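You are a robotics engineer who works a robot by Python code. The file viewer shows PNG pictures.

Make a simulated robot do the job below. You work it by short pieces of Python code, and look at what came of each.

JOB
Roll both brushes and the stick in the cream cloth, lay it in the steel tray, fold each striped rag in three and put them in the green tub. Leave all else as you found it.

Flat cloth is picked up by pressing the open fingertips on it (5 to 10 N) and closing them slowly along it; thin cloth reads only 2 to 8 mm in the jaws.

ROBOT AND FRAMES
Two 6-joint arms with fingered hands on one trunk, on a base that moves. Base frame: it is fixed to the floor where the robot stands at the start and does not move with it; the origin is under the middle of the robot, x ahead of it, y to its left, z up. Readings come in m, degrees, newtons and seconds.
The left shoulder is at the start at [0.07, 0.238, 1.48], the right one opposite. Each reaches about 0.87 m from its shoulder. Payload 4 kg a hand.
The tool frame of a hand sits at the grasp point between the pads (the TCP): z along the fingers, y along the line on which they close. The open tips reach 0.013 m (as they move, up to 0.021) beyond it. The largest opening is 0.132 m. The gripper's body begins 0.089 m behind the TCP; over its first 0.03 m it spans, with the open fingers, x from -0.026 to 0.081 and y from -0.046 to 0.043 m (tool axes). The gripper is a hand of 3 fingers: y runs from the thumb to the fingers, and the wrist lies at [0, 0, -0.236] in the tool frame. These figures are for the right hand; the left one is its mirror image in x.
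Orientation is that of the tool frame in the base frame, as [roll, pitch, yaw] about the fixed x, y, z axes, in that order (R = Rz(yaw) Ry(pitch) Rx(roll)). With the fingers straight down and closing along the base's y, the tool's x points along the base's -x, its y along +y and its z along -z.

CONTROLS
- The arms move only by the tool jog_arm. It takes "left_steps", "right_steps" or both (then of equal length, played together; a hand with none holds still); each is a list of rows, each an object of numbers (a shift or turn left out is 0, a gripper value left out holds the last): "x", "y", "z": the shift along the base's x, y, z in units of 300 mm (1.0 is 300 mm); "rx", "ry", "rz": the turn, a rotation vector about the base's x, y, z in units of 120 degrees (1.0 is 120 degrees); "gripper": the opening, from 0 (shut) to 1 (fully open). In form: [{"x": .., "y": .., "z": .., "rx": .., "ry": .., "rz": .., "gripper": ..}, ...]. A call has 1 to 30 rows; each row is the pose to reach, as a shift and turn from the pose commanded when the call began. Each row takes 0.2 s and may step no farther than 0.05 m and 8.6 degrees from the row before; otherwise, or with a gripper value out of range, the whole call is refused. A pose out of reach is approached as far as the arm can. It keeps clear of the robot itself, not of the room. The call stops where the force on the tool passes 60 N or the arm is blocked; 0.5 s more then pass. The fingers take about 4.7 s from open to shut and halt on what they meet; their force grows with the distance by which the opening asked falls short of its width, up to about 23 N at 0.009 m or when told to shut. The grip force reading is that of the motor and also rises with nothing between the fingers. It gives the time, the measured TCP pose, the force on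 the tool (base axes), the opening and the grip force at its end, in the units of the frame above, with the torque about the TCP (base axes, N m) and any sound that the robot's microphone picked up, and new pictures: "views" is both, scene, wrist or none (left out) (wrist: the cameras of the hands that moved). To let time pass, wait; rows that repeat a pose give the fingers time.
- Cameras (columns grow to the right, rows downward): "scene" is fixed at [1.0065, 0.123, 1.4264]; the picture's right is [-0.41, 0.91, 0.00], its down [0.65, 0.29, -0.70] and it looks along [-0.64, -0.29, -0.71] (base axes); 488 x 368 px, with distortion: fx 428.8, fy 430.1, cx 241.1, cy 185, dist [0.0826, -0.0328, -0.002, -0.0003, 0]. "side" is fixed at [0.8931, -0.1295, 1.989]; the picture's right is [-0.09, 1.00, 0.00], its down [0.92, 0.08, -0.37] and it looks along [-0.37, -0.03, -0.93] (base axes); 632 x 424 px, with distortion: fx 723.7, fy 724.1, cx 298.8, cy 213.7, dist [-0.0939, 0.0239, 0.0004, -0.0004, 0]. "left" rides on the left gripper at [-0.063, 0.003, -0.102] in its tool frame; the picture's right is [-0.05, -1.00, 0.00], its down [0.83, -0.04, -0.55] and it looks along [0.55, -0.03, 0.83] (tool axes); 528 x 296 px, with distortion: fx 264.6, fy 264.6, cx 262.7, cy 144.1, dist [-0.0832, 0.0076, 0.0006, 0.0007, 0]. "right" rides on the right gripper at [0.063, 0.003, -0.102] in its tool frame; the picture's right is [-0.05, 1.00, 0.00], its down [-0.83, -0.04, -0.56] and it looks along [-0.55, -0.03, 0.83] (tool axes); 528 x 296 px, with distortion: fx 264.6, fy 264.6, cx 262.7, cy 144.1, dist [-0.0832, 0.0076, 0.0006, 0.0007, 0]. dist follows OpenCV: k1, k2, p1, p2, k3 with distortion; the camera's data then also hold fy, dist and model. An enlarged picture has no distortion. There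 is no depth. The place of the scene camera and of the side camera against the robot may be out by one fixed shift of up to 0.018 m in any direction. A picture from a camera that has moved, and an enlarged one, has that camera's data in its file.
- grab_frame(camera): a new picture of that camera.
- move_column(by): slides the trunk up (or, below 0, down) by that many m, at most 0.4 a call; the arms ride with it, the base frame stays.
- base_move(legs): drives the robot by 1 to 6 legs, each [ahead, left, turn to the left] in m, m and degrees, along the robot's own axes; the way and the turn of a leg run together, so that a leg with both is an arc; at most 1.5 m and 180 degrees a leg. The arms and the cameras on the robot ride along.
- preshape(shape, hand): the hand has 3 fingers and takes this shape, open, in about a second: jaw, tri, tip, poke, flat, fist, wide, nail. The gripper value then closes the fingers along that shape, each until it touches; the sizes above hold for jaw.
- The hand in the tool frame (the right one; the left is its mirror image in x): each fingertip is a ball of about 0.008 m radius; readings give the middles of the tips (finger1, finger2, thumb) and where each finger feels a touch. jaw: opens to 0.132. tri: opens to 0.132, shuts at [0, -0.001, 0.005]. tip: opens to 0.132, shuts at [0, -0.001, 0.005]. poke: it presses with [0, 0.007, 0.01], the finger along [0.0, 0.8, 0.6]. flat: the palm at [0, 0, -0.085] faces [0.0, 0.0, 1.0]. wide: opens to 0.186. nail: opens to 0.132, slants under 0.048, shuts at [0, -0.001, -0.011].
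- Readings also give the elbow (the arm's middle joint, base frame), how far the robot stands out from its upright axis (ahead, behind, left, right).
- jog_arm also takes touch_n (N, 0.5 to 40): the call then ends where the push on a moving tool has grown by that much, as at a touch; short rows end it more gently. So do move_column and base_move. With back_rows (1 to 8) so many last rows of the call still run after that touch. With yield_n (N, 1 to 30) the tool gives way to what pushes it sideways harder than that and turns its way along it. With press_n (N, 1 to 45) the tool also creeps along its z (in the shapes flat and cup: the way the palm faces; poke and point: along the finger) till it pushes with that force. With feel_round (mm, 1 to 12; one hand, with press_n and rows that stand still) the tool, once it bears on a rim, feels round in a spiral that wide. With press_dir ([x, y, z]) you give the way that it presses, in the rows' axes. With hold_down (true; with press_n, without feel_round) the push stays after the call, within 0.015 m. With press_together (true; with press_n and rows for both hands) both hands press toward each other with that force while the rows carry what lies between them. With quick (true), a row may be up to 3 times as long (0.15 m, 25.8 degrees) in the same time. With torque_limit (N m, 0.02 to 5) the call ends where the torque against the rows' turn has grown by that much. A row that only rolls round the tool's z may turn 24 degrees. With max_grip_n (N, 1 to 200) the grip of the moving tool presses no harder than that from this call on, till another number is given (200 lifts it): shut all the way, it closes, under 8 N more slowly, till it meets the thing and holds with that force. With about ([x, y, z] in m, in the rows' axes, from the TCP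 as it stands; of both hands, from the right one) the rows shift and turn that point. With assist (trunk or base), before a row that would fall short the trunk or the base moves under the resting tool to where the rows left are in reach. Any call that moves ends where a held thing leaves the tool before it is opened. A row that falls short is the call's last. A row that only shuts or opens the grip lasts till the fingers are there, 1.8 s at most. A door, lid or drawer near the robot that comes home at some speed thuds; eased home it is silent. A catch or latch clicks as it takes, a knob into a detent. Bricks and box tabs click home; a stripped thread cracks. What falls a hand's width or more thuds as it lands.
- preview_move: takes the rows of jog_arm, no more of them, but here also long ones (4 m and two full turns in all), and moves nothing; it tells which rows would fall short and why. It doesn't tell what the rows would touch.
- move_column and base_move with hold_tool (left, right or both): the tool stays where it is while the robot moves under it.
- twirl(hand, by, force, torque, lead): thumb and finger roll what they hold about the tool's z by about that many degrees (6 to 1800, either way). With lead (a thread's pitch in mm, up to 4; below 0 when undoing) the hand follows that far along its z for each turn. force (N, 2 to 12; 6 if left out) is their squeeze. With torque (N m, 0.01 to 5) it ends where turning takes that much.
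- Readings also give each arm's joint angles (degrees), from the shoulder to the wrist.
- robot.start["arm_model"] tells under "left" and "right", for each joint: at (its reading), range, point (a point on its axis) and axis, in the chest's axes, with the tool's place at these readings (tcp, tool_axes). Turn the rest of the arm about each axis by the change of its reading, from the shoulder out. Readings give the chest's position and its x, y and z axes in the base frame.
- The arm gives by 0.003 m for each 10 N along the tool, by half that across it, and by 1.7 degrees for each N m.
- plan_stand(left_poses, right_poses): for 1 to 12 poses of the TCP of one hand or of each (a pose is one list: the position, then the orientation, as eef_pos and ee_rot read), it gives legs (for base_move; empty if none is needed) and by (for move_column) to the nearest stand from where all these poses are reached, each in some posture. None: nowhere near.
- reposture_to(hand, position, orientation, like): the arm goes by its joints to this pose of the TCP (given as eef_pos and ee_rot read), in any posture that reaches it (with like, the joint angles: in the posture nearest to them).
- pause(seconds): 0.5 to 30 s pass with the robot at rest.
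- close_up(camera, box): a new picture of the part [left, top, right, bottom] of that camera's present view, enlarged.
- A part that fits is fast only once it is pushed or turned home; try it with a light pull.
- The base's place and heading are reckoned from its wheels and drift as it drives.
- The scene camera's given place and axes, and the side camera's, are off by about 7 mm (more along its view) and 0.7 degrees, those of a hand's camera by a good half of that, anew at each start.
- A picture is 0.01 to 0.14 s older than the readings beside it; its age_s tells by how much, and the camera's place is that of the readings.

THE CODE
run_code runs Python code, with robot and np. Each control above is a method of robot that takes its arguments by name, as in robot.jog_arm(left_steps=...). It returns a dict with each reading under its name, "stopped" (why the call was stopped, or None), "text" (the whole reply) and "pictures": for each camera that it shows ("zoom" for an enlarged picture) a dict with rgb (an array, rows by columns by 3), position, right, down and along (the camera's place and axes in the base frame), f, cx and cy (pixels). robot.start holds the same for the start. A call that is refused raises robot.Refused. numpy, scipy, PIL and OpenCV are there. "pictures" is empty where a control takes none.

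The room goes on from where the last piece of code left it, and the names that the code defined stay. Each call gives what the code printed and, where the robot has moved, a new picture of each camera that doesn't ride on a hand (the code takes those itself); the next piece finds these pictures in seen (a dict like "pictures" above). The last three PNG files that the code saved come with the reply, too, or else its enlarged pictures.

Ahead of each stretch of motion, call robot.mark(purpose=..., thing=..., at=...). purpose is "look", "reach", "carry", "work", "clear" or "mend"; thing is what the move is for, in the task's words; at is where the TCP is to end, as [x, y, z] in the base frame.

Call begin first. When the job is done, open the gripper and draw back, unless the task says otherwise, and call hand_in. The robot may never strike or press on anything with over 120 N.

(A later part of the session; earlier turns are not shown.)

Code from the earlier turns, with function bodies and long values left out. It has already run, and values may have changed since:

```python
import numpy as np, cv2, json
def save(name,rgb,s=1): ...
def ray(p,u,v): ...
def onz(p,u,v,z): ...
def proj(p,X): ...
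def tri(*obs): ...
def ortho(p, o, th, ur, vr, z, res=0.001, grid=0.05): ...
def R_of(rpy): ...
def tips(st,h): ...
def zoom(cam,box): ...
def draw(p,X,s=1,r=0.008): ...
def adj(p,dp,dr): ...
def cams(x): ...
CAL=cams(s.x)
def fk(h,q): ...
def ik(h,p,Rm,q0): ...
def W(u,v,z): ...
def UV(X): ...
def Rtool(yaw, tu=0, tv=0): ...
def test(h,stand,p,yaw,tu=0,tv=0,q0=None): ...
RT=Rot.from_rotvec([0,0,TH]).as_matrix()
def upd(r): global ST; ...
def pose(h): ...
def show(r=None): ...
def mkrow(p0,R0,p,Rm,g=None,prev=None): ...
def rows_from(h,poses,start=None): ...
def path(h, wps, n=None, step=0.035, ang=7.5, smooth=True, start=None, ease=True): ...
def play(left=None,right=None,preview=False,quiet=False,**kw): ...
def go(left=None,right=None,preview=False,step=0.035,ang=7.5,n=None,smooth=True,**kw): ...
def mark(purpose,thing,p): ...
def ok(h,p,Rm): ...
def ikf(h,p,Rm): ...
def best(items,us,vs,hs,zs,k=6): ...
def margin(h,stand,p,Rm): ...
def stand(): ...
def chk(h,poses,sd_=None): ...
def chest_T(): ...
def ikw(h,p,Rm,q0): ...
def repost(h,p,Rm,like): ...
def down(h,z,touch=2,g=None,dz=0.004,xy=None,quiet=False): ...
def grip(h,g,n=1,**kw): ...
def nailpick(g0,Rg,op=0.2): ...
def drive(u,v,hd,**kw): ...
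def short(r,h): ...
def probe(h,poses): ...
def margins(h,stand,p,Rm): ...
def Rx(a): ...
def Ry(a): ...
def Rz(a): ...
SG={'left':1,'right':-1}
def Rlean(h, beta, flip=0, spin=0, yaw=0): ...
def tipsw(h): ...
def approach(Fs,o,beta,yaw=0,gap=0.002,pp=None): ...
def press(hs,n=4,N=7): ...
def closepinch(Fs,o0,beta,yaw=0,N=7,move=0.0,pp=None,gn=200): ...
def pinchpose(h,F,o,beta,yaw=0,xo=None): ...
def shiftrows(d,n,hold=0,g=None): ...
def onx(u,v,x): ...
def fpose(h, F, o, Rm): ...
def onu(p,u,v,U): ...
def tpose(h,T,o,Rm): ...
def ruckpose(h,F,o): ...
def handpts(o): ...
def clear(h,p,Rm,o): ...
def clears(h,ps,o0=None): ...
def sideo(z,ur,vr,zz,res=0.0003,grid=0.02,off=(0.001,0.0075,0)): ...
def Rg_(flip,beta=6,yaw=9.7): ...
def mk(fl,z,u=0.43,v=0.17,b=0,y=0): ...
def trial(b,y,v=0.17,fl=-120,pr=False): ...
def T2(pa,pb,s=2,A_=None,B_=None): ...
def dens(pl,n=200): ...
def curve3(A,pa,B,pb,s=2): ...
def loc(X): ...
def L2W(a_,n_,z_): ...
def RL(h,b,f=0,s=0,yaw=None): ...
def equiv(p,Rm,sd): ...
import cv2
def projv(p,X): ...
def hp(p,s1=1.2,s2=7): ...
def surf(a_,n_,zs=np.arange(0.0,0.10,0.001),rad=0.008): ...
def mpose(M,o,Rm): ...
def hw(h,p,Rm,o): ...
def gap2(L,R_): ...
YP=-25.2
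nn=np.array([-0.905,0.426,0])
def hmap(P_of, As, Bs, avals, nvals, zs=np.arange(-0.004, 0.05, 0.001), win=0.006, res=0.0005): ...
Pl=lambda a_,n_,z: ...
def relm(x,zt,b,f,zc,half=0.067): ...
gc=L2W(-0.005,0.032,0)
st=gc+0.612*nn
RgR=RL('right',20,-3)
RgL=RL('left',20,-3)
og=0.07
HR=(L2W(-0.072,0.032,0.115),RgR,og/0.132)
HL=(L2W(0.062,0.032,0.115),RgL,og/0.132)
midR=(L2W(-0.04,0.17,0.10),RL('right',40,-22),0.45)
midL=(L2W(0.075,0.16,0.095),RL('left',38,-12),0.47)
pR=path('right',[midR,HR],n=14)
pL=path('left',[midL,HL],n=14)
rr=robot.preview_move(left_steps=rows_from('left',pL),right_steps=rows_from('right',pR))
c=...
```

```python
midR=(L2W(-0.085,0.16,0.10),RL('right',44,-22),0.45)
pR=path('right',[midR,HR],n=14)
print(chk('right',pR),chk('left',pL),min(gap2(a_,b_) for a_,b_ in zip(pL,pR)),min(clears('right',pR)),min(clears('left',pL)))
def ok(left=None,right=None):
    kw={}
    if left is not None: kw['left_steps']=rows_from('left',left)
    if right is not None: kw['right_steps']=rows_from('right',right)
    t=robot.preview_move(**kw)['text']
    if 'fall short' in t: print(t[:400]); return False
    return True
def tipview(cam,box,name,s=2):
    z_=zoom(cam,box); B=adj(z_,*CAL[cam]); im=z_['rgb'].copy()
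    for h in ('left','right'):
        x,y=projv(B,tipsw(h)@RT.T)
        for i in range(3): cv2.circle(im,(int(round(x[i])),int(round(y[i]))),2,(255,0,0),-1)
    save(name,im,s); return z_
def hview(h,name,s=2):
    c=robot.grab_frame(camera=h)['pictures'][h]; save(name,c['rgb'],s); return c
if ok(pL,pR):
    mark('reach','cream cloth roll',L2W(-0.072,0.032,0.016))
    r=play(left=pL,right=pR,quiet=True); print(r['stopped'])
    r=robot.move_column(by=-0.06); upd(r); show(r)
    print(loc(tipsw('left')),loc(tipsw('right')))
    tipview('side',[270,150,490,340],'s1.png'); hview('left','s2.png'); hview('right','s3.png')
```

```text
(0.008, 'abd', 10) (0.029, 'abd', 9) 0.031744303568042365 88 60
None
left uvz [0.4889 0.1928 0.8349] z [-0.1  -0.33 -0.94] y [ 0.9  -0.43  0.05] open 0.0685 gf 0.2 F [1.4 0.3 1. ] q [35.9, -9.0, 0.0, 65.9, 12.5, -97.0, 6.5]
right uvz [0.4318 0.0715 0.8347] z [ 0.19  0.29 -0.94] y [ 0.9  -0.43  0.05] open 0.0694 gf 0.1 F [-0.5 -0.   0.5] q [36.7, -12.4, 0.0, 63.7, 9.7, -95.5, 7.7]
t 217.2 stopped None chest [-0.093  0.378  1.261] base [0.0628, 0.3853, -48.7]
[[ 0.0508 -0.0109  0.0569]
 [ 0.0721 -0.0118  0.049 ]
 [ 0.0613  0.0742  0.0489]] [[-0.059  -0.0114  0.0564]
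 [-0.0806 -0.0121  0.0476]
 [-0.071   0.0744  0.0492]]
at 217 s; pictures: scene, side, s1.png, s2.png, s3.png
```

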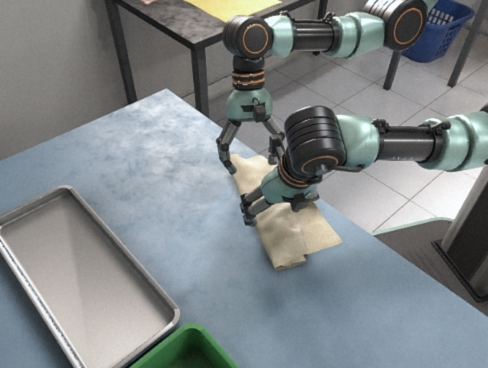

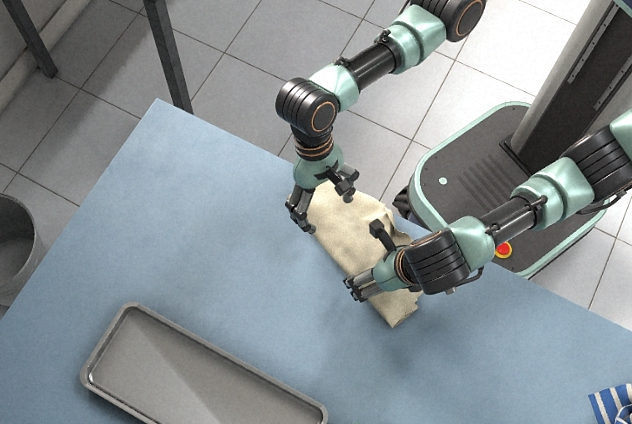

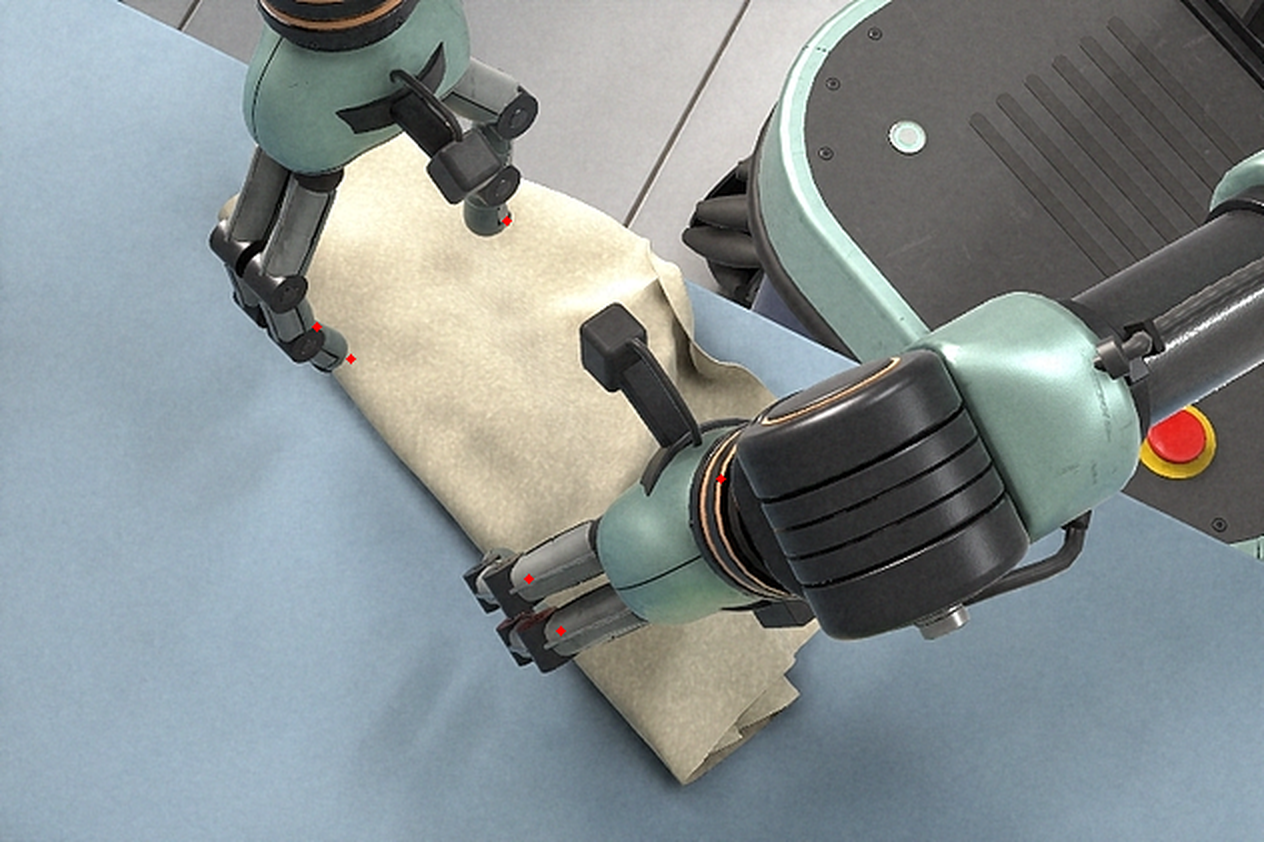

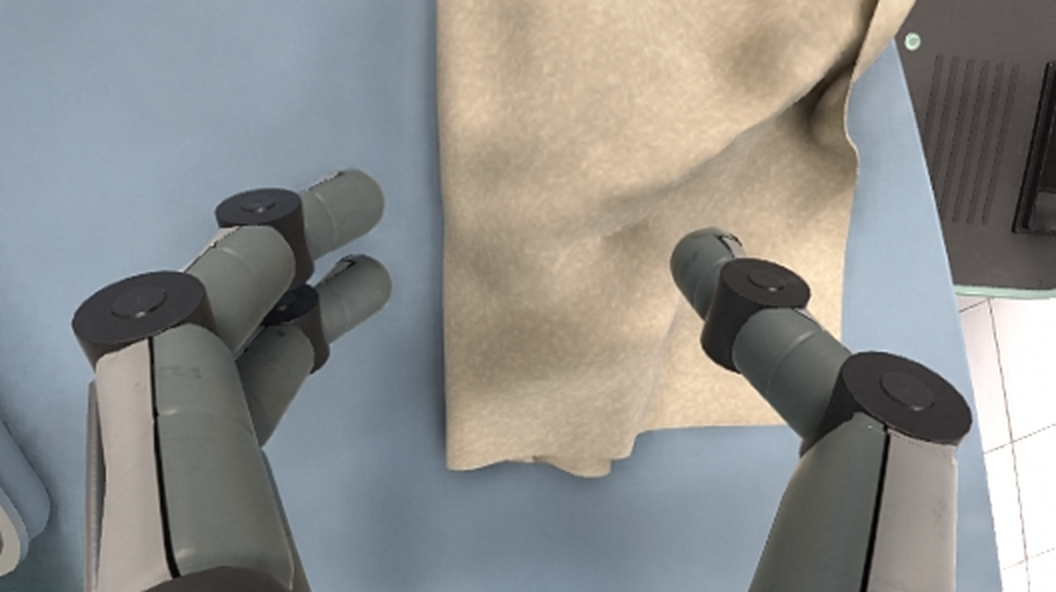

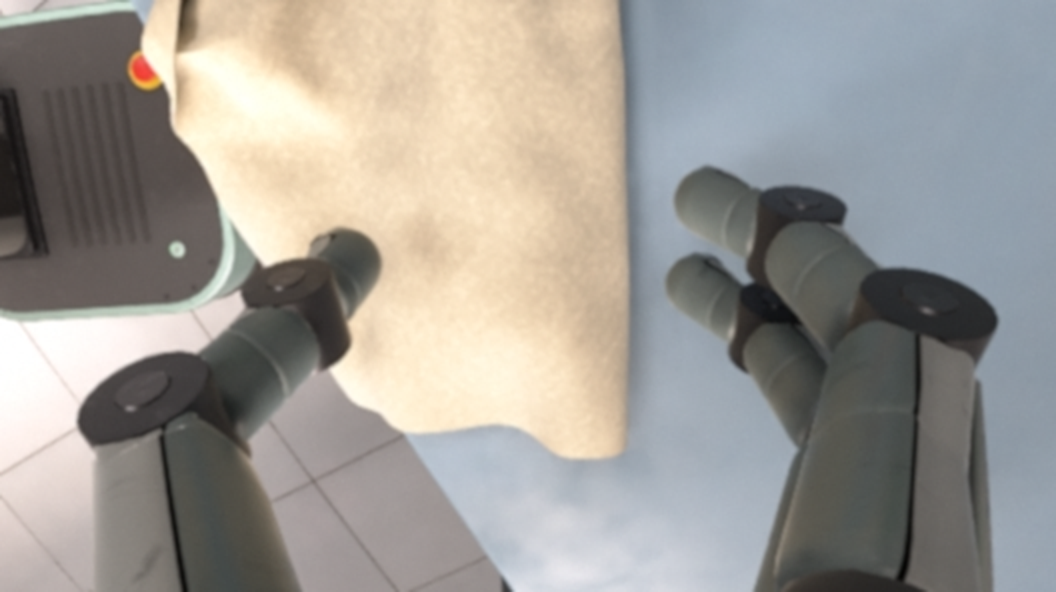

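```python
cl=robot.grab_frame(camera='left')['pictures']['left']; cr=robot.grab_frame(camera='right')['pictures']['right']
print(cl.keys())
for nm,c,pts in [('L',adj(cl,*CAL['left']),[(440,100,0.79),(444,300,0.79),(447,468,0.786),(608,474,0.786),(655,380,0.783),(845,300,0.781)]),('R',cr,[(626,100,0.79),(630,300,0.79),(626,455,0.79)])]:
    for x,y,z in pts: print(nm,x,y,loc(UV(onz(c,x/2,y/2,z))))
```

```text
dict_keys(['position', 'right', 'down', 'along', 'f', 'cx', 'cy', 'fy', 'dist', 'model', 'age_s', 'rgb'])
L 440 100 [[0.0214 0.0034 0.01  ]]
L 444 300 [[0.0829 0.0058 0.01  ]]
L 447 468 [[0.1464 0.0067 0.006 ]]
L 608 474 [[0.1447 0.0644 0.006 ]]
L 655 380 [[0.109  0.0777 0.003 ]]
L 845 300 [[0.0775 0.14   0.001 ]]
R 626 100 [[-0.0314 -0.0019  0.01  ]]
R 630 300 [[-0.0927 -0.0027  0.01  ]]
R 626 455 [[-0.1484 -0.0015  0.01  ]]
at 217 s; pictures: none, as the robot has not moved
```

```python
GR=(L2W(-0.070,0.034,0.0172),RgR,0.073/0.132); GL=(L2W(0.065,0.038,0.0168),RgL,0.076/0.132)
up=lambda P,dz:(P[0]+np.array([0,0,dz]),P[1],P[2])
pR=path('right',[up(GR,0.025),GR],n=7); pL=path('left',[up(GL,0.025),GL],n=7)
print(clears('right',pR),clears('left',pL),chk('right',pR),chk('left',pL))
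if ok(pL,pR):
    r=play(left=pL,right=pR,touch_n=4,views='wrist')
    print(loc(tipsw('left')),loc(tipsw('right')))
    save('s2.png',r['pictures']['left']['rgb'],2); save('s3.png',r['pictures']['right']['rgb'],2)
    z1=zoom('scene',[200,140,360,276]); save('s1.png',z1['rgb'],2)
```

```text
[34, 29, 22, 16, 10, 4, 0] [34, 29, 23, 17, 10, 4, 0] (0.016, 'abd', 2) (0.034, 'abd', 2)
left uvz [0.4829 0.1981 0.7968] z [-0.1  -0.33 -0.94] y [ 0.91 -0.42  0.05] open 0.0747 gf 0.1 F [ 1.5 -0.4  3.3] q [33.7, -8.5, 0.0, 62.7, 12.7, -91.9, 5.4]
right uvz [0.4288 0.0738 0.7969] z [ 0.19  0.29 -0.94] y [ 0.9  -0.42  0.05] open 0.0728 gf 0.1 F [-0.4  0.2  1.3] q [35.6, -11.9, 0.0, 58.8, 9.9, -89.7, 6.3]
t 220.0 stopped None chest [-0.093  0.378  1.261] base [0.0628, 0.3853, -48.7]
  | left_touch: [-, -, [0.005, -0.0531, 0.0126]]
  | right_touch: [-, -, [-0.005, -0.0507, 0.0126]]
  | left joints allow a turn about the tool's z of: [170.0, -160.0]
  | right joints allow a turn about the tool's z of: [160.0, -170.0]
[[ 0.0526 -0.0078  0.0187]
 [ 0.0753 -0.0064  0.0107]
 [ 0.0637  0.0857  0.0107]] [[-0.0578 -0.0094  0.0182]
 [-0.0802 -0.0099  0.0105]
 [-0.0696  0.0811  0.0106]]
at 220 s; pictures: scene, side, s2.png, s3.png, s1.png
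```

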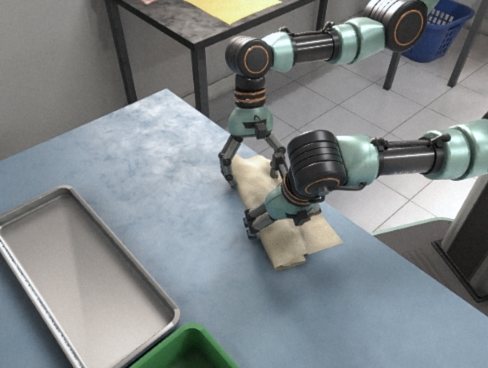

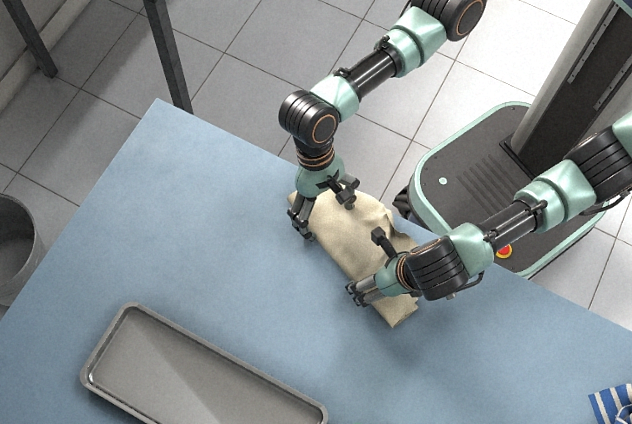

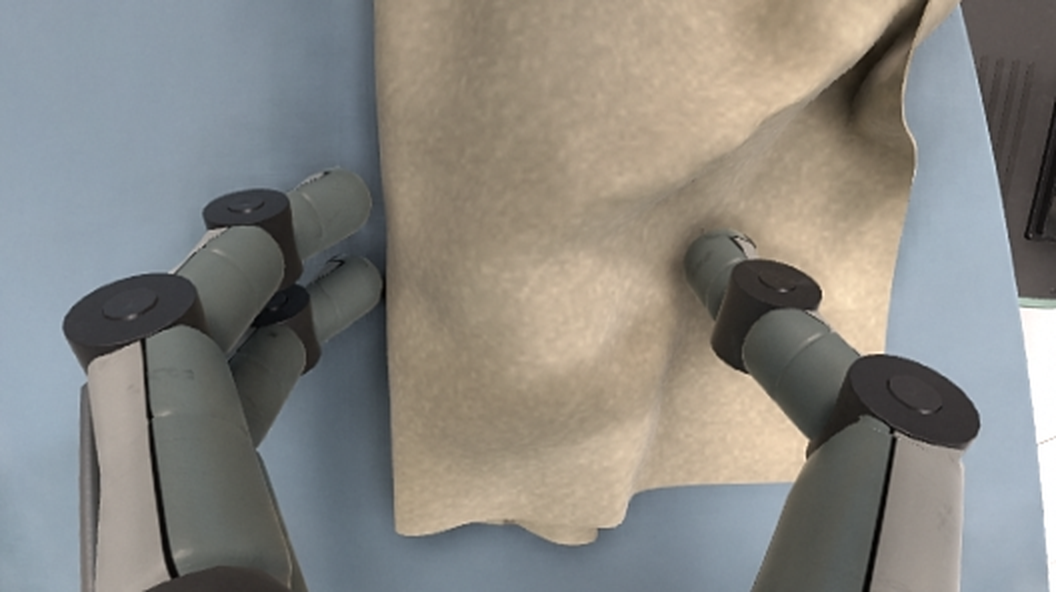

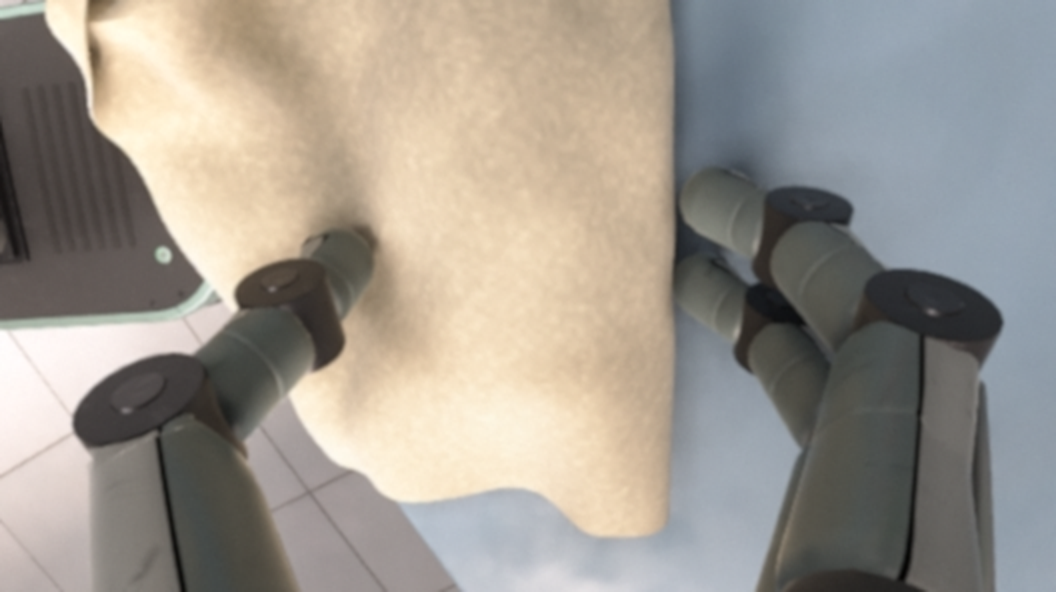

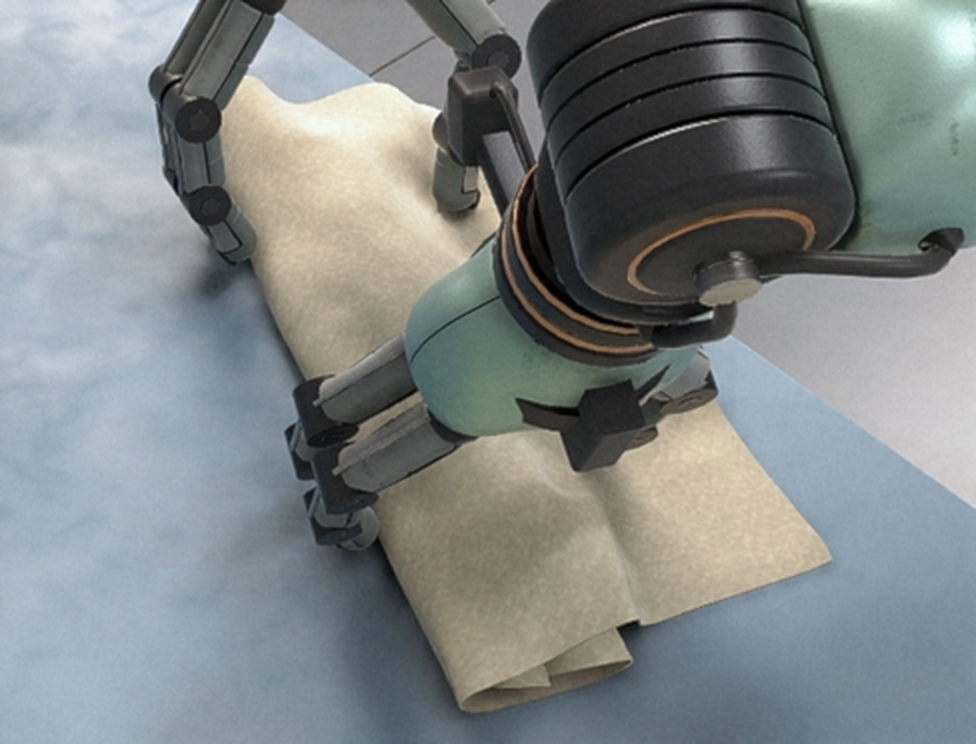

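```python
pl,Rl=pose('left'); pr,Rr=pose('right')
n_=10
pL=[(pl-nn*0.005*min(1,(i+1)/6)+[0,0,0.0003],RgL,0.22) for i in range(n_)]
pR=[(pr-nn*0.005*min(1,(i+1)/6)+[0,0,0.0003],RgR,0.22) for i in range(n_)]
r=play(left=pL,right=pR,max_grip_n=5,views='wrist')
print(loc(tipsw('left')),loc(tipsw('right')))
save('s2.png',r['pictures']['left']['rgb'],2); save('s3.png',r['pictures']['right']['rgb'],2)
z1=zoom('scene',[200,140,360,276]); save('s1.png',z1['rgb'],2)
```

```text
left uvz [0.4884 0.1959 0.798 ] z [-0.1  -0.33 -0.94] y [ 0.9  -0.43  0.06] open 0.0372 gf 4.8 F [ 1.7 -0.1  4.2] q [34.8, -8.5, 0.0, 61.1, 12.5, -91.1, 4.7]
right uvz [0.4333 0.0721 0.7983] z [ 0.19  0.29 -0.94] y [ 0.9  -0.42  0.05] open 0.0384 gf 4.3 F [-0.2  0.1  4.2] q [36.7, -11.7, 0.0, 57.2, 10.2, -89.0, 6.1]
t 222.3 stopped None chest [-0.093  0.378  1.261] base [0.0628, 0.3853, -48.7]
  | left_touch: [-, [0.0114, 0.0209, 0.005], -]
  | right_touch: [[0.008, 0.0232, 0.0135], [-0.0114, 0.0224, 0.006], -]
  | left joints allow a turn about the tool's z of: [170.0, -160.0]
  | right joints allow a turn about the tool's z of: [160.0, -170.0]
[[0.052  0.0086 0.0195]
 [0.0748 0.0036 0.0111]
 [0.064  0.06   0.0131]] [[-0.0569  0.0054  0.02  ]
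 [-0.0793  0.0007  0.0115]
 [-0.0691  0.0562  0.0129]]
at 223 s; pictures: scene, side, s2.png, s3.png, s1.png
```

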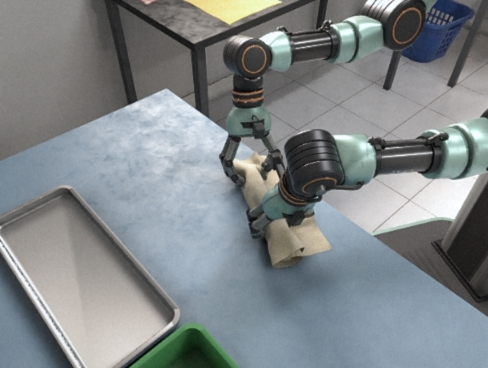

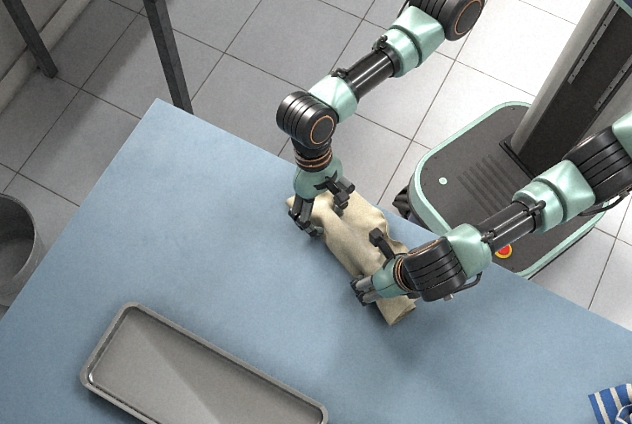

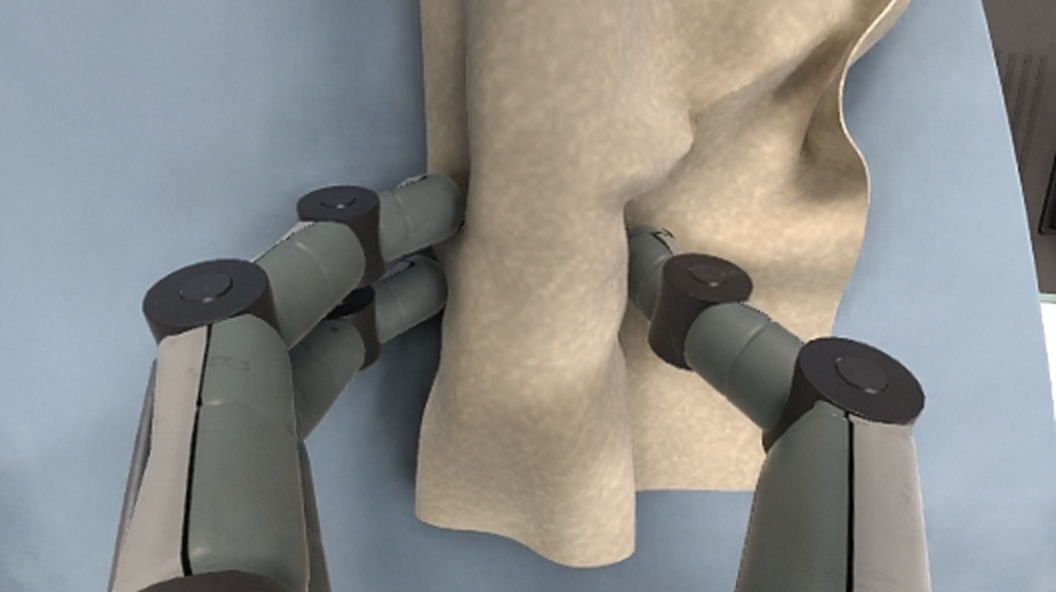

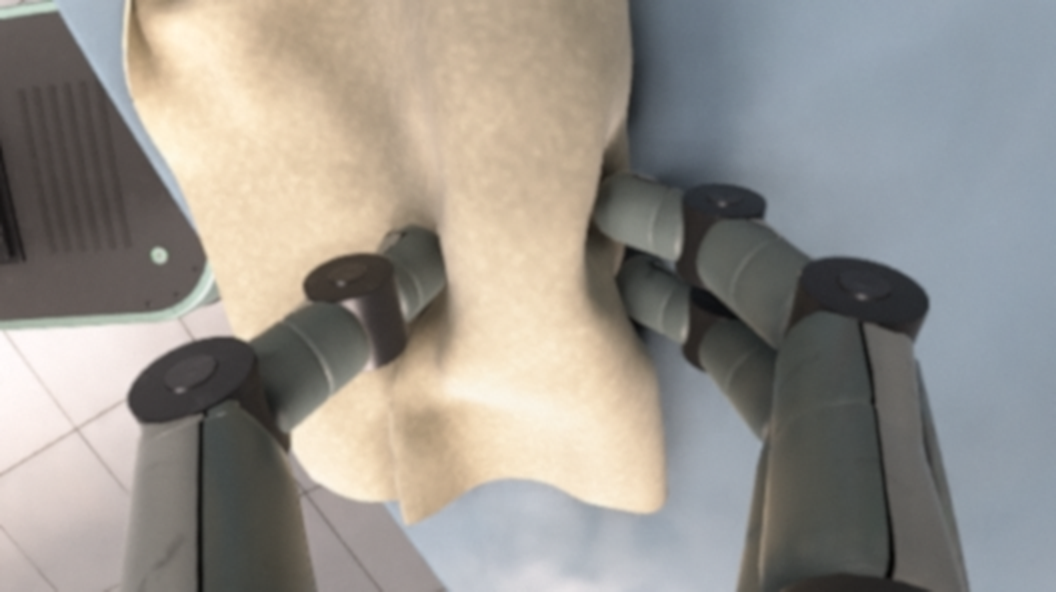

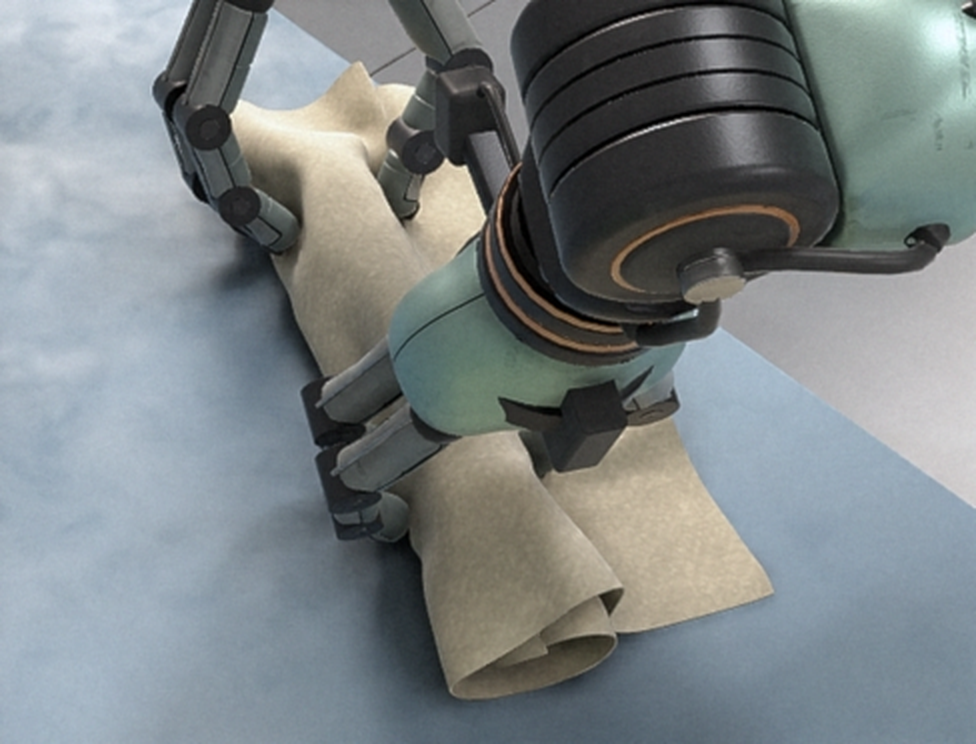

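```python
pl,Rl=pose('left'); pr,Rr=pose('right')
zs_=[0.0,0.002,0.004,0.007,0.010,0.014,0.018,0.022]
pL=[(pl+[0,0,z],RgL,0.0) for z in zs_]; pR=[(pr+[0,0,z],RgR,0.0) for z in zs_]
mark('carry','cream cloth roll',[0.80,-0.03,0.80])
r=play(left=pL,right=pR,views='wrist')
print(loc(tipsw('left')),loc(tipsw('right')))
save('s2.png',r['pictures']['left']['rgb'],2); save('s3.png',r['pictures']['right']['rgb'],2)
z1=zoom('scene',[200,140,360,276]); save('s1.png',z1['rgb'],2)
```

```text
left uvz [0.4876 0.1961 0.8184] z [-0.11 -0.33 -0.94] y [ 0.9  -0.43  0.05] open 0.0245 gf 0.1 F [1.2 0.1 1.1] q [35.2, -8.5, 0.0, 64.1, 12.9, -95.0, 5.8]
right uvz [0.4334 0.0719 0.8188] z [ 0.19  0.29 -0.94] y [ 0.9  -0.43  0.05] open 0.0251 gf 2.5 F [-0.6 -0.1  0.7] q [36.7, -12.1, 0.0, 60.8, 9.8, -92.7, 7.1]
t 225.1 stopped stopped in row 8 (left hand): the held thing left the tool; the commanded pose is now the measured one chest [-0.092  0.378  1.261] base [0.0628, 0.3853, -48.7]
  | left joints allow a turn about the tool's z of: [170.0, -160.0]
  | right joints allow a turn about the tool's z of: [160.0, -180.0]
  | stopped in row 8 (left hand): the held thing left the tool; the commanded pose is now the measured one
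[[0.0523 0.0141 0.039 ]
 [0.0744 0.0142 0.0298]
 [0.0631 0.054  0.0332]] [[-0.0587  0.0106  0.0399]
 [-0.0798  0.0088  0.0308]
 [-0.0683  0.049   0.0341]]
at 225 s; pictures: scene, side, s2.png, s3.png, s1.png
```

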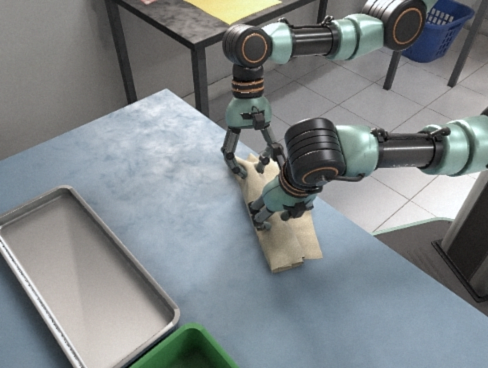

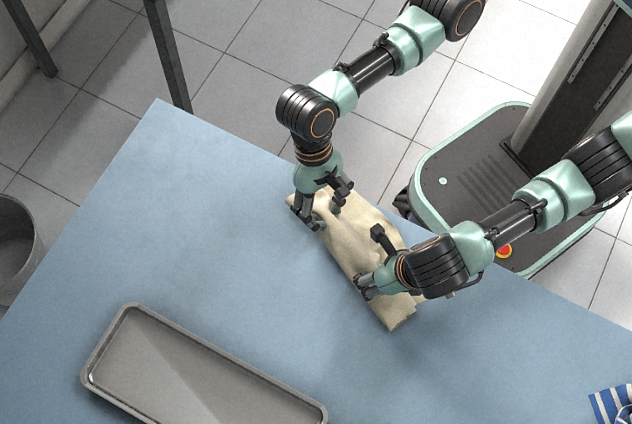

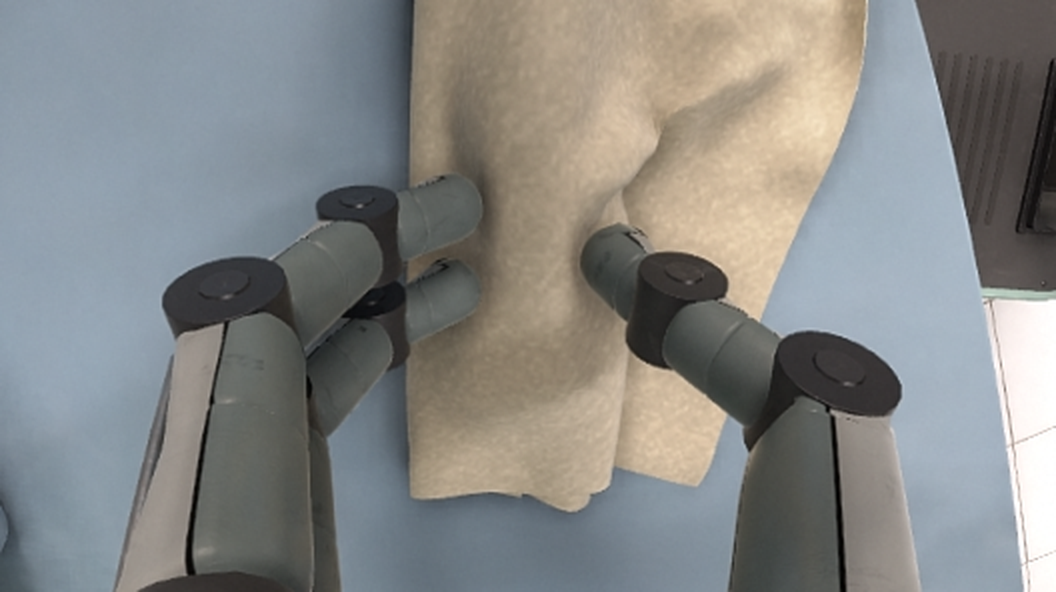

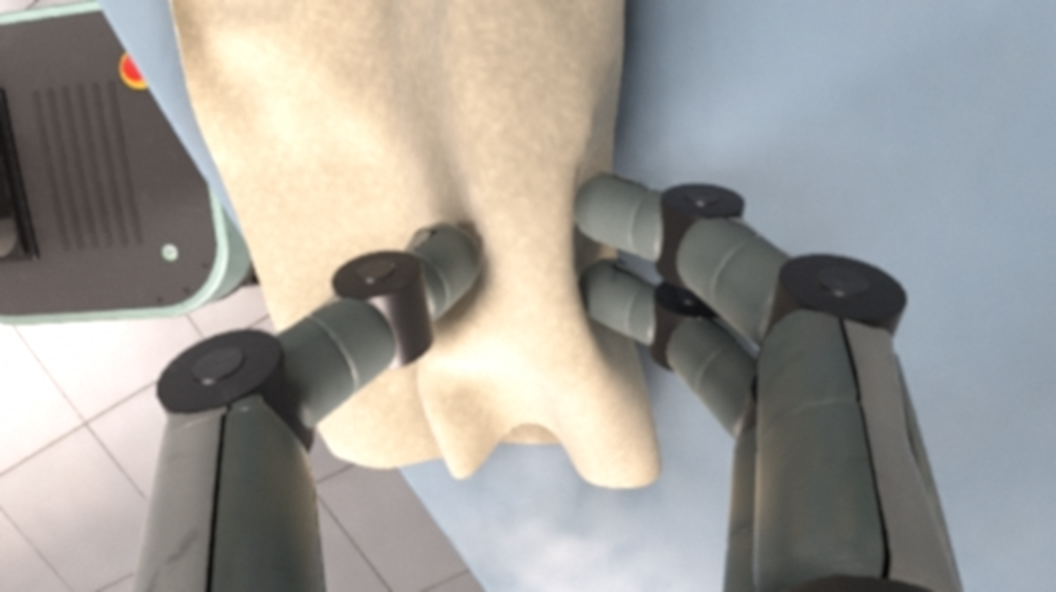

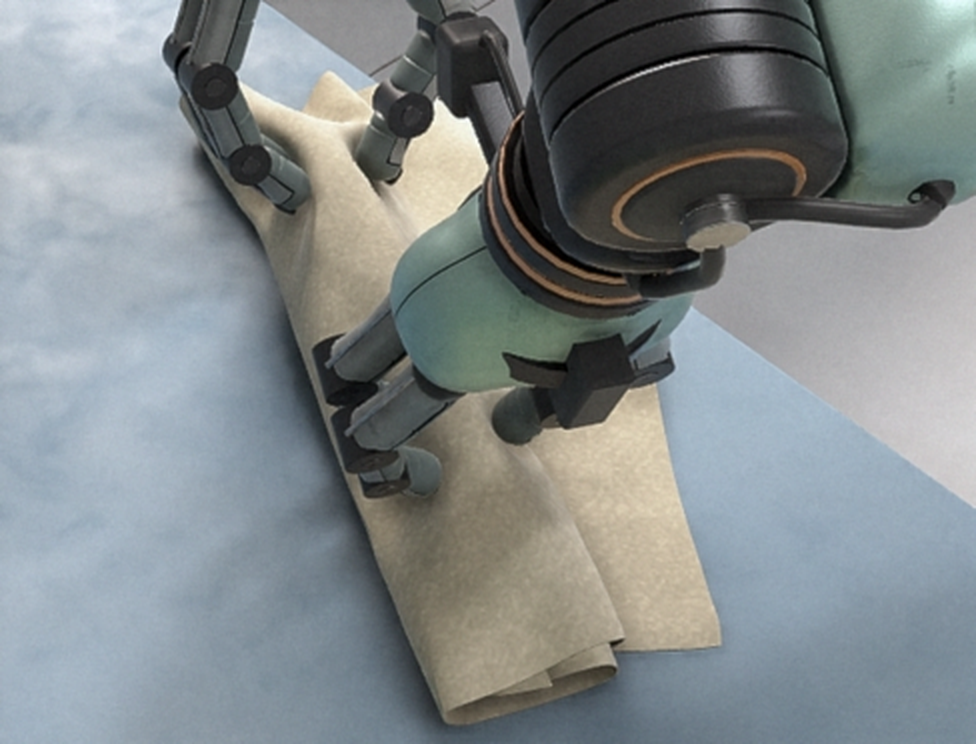

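```python
import os,glob
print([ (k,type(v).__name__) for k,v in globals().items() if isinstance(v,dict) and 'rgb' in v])
print(sorted(glob.glob('*.png'),key=os.path.getmtime))
print(robot.start['pictures'].keys())
save('s1.png',robot.start['pictures']['side']['rgb'],2)
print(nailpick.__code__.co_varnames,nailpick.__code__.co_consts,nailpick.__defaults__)
```

```text
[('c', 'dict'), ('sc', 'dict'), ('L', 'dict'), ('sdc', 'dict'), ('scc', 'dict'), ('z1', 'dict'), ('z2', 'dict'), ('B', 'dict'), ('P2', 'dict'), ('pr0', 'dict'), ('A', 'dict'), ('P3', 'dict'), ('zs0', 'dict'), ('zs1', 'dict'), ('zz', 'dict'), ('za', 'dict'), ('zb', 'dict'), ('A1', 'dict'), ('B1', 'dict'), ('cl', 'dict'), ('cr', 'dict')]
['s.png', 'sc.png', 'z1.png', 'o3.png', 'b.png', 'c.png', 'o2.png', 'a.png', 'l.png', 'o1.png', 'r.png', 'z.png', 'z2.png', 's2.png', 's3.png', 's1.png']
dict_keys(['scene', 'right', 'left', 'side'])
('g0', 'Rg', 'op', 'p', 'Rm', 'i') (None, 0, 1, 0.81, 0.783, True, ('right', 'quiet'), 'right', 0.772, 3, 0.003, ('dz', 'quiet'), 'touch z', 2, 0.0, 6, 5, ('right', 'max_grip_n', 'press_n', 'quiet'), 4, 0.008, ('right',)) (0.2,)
at 225 s; pictures: s1.png
```

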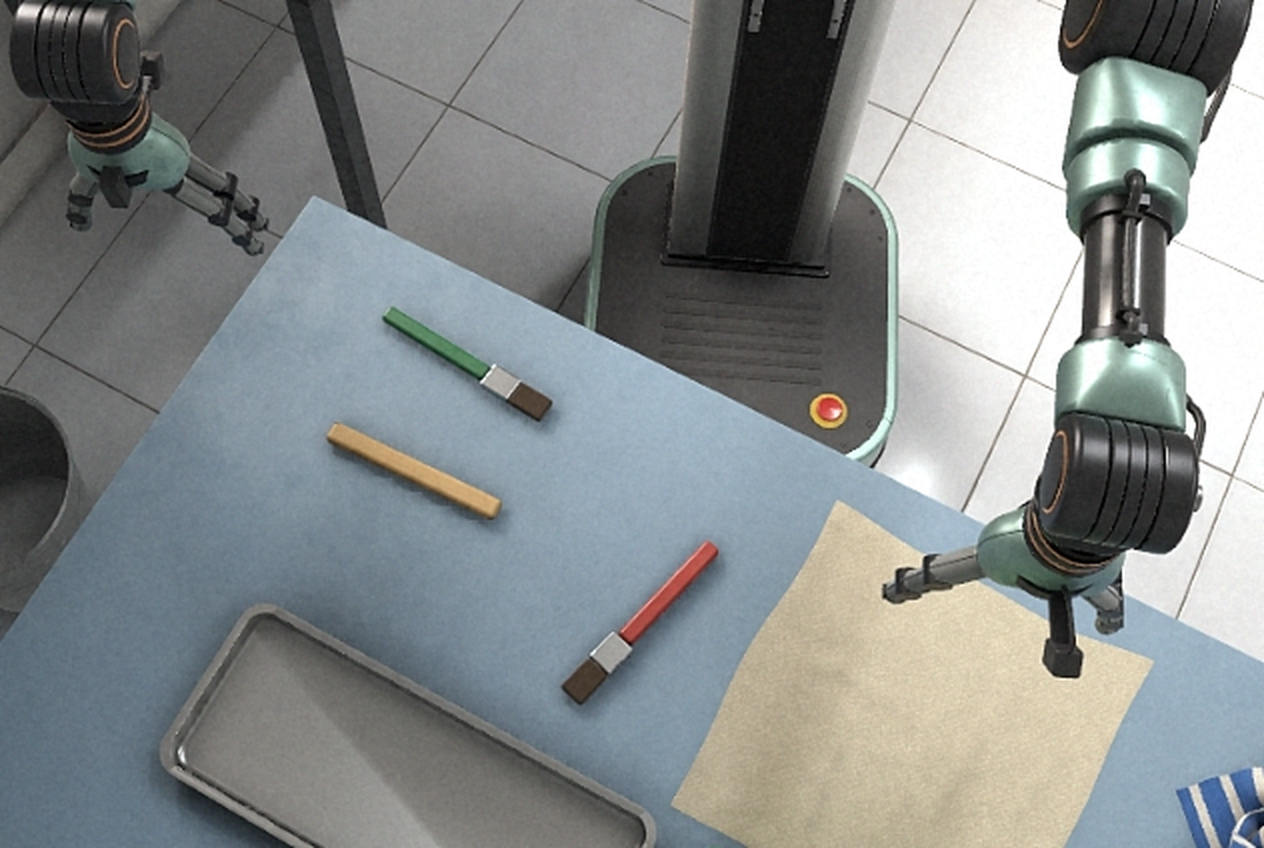

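```python
DR=np.array([0.0033,-0.0062,0])*1.0   # true - reckoned
z1=zoom('scene',[222,160,312,240]); z2=zoom('side',[300,200,420,300])
ag,ng,Z,Cc=hmap(Pl,adj(z1,*CAL['scene']),adj(z2,*CAL['side']),(-0.09,0.07),(-0.015,0.11))
for i in range(10,len(ag),20):
    print('%4d'%round(ag[i]*1000),' '.join(('%3d'%round(Z[j,i]*1000) if Cc[j,i]>0.35 else '  .') for j in range(20,len(ng),10)))
print('    ',' '.join('%3d'%round(ng[j]*1000) for j in range(20,len(ng),10)))
save('s1.png',z1['rgb'],2); save('s2.png',z2['rgb'],2)
z3=zoom('scene',[255,230,335,285]); save('s3.png',z3['rgb'],2)
r=robot.pause(seconds=0.5); upd(r); show(r)
```

```text
-85  24  23   .  41  39  20  19  29  29  25  49  47   .   .   .   .   .   .   .   .   .   .   .
 -75  -4  -4  46  44  43  44  44  36  35  33   .   .  49  49  50   .   .   .   3   .   .   .   .
 -65  -1  -4  45  44  46  44  43  36  29  26  21  15   9  44   .   .   .   .   .   .   .   .  11
 -55   8  -4  23  28  40  41  41   .  30  26  19  18   .   .   .   .   .   .   .   .   .   .   .
 -45  16  16  16  28  36  38  39   .   .  25   .   .   .   .   .   .   .   .   .   .   .   .  17
 -35  17  19  22  34  35  37  38  38   .   .   .   .   .   .   .   .   .   .   .   .   .   .  19
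 -25  -3  -4   .  32  34  35  37   .   .   .   .   .   .   .   .   .   .   .   .   .   .  -4  23
 -15  -3   3   .  28   .  35   .   .   .   .   .   .   .   .   .   .   .   .   4   2  19  29   .
  -5  -4   .   .   .   7   .   .   .   .   .   .   .   .  47  15  40  39   .  43  27   .   .   .
   5  -4   .   .   .   .   .   .   .   .   .   .   .   .   .   .   .   .  28  28   .   .   .   .
  15   .   .   .   .   .   .   .   .   .   .   .   .   .   .   .   .  50   .   .   .   .   .   .
  25   .   .   .   .   .   .   .  42   .  42   .  29  26  15  15   .   .   .   .   .   .   .   .
  35  -4   .   .   .  21   .   .   .   .   .  45  35  33   .   .   .   .   .   .   .   .  12   .
  45  -3   .   .   .   .   .   .   .   .   .   .   .  13  12   9   6   4   3   4   6   .   .   .
  55  -4   .   .   .   .  47  46   .   .   .   .   .   .   .   .   .   .   5   4   .   .   .   .
  65   .  31   .   .   .   .   .   .   .   .   .   .  43  42  41   .   .   .   .   .   .   .   .
      -5   0   5  10  15  20  25  30  35  40  45  50  55  60  65  70  75  80  85  90  95 100 105
left uvz [0.4877 0.1962 0.8185] z [-0.11 -0.33 -0.94] y [ 0.9  -0.43  0.05] open 0.0059 gf 0.0 F [1.3 0.3 1.9] q [35.2, -8.5, 0.0, 64.1, 12.9, -95.0, 5.8]
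right uvz [0.4334 0.072  0.8189] z [ 0.19  0.29 -0.94] y [ 0.9  -0.43  0.05] open 0.0195 gf 2.6 F [-0.7 -0.2  0.6] q [36.7, -12.1, 0.0, 60.8, 9.8, -92.7, 7.1]
t 225.7 stopped None chest [-0.093  0.378  1.261] base [0.0628, 0.3853, -48.7]
at 226 s; pictures: scene, side, s1.png, s2.png, s3.png
```

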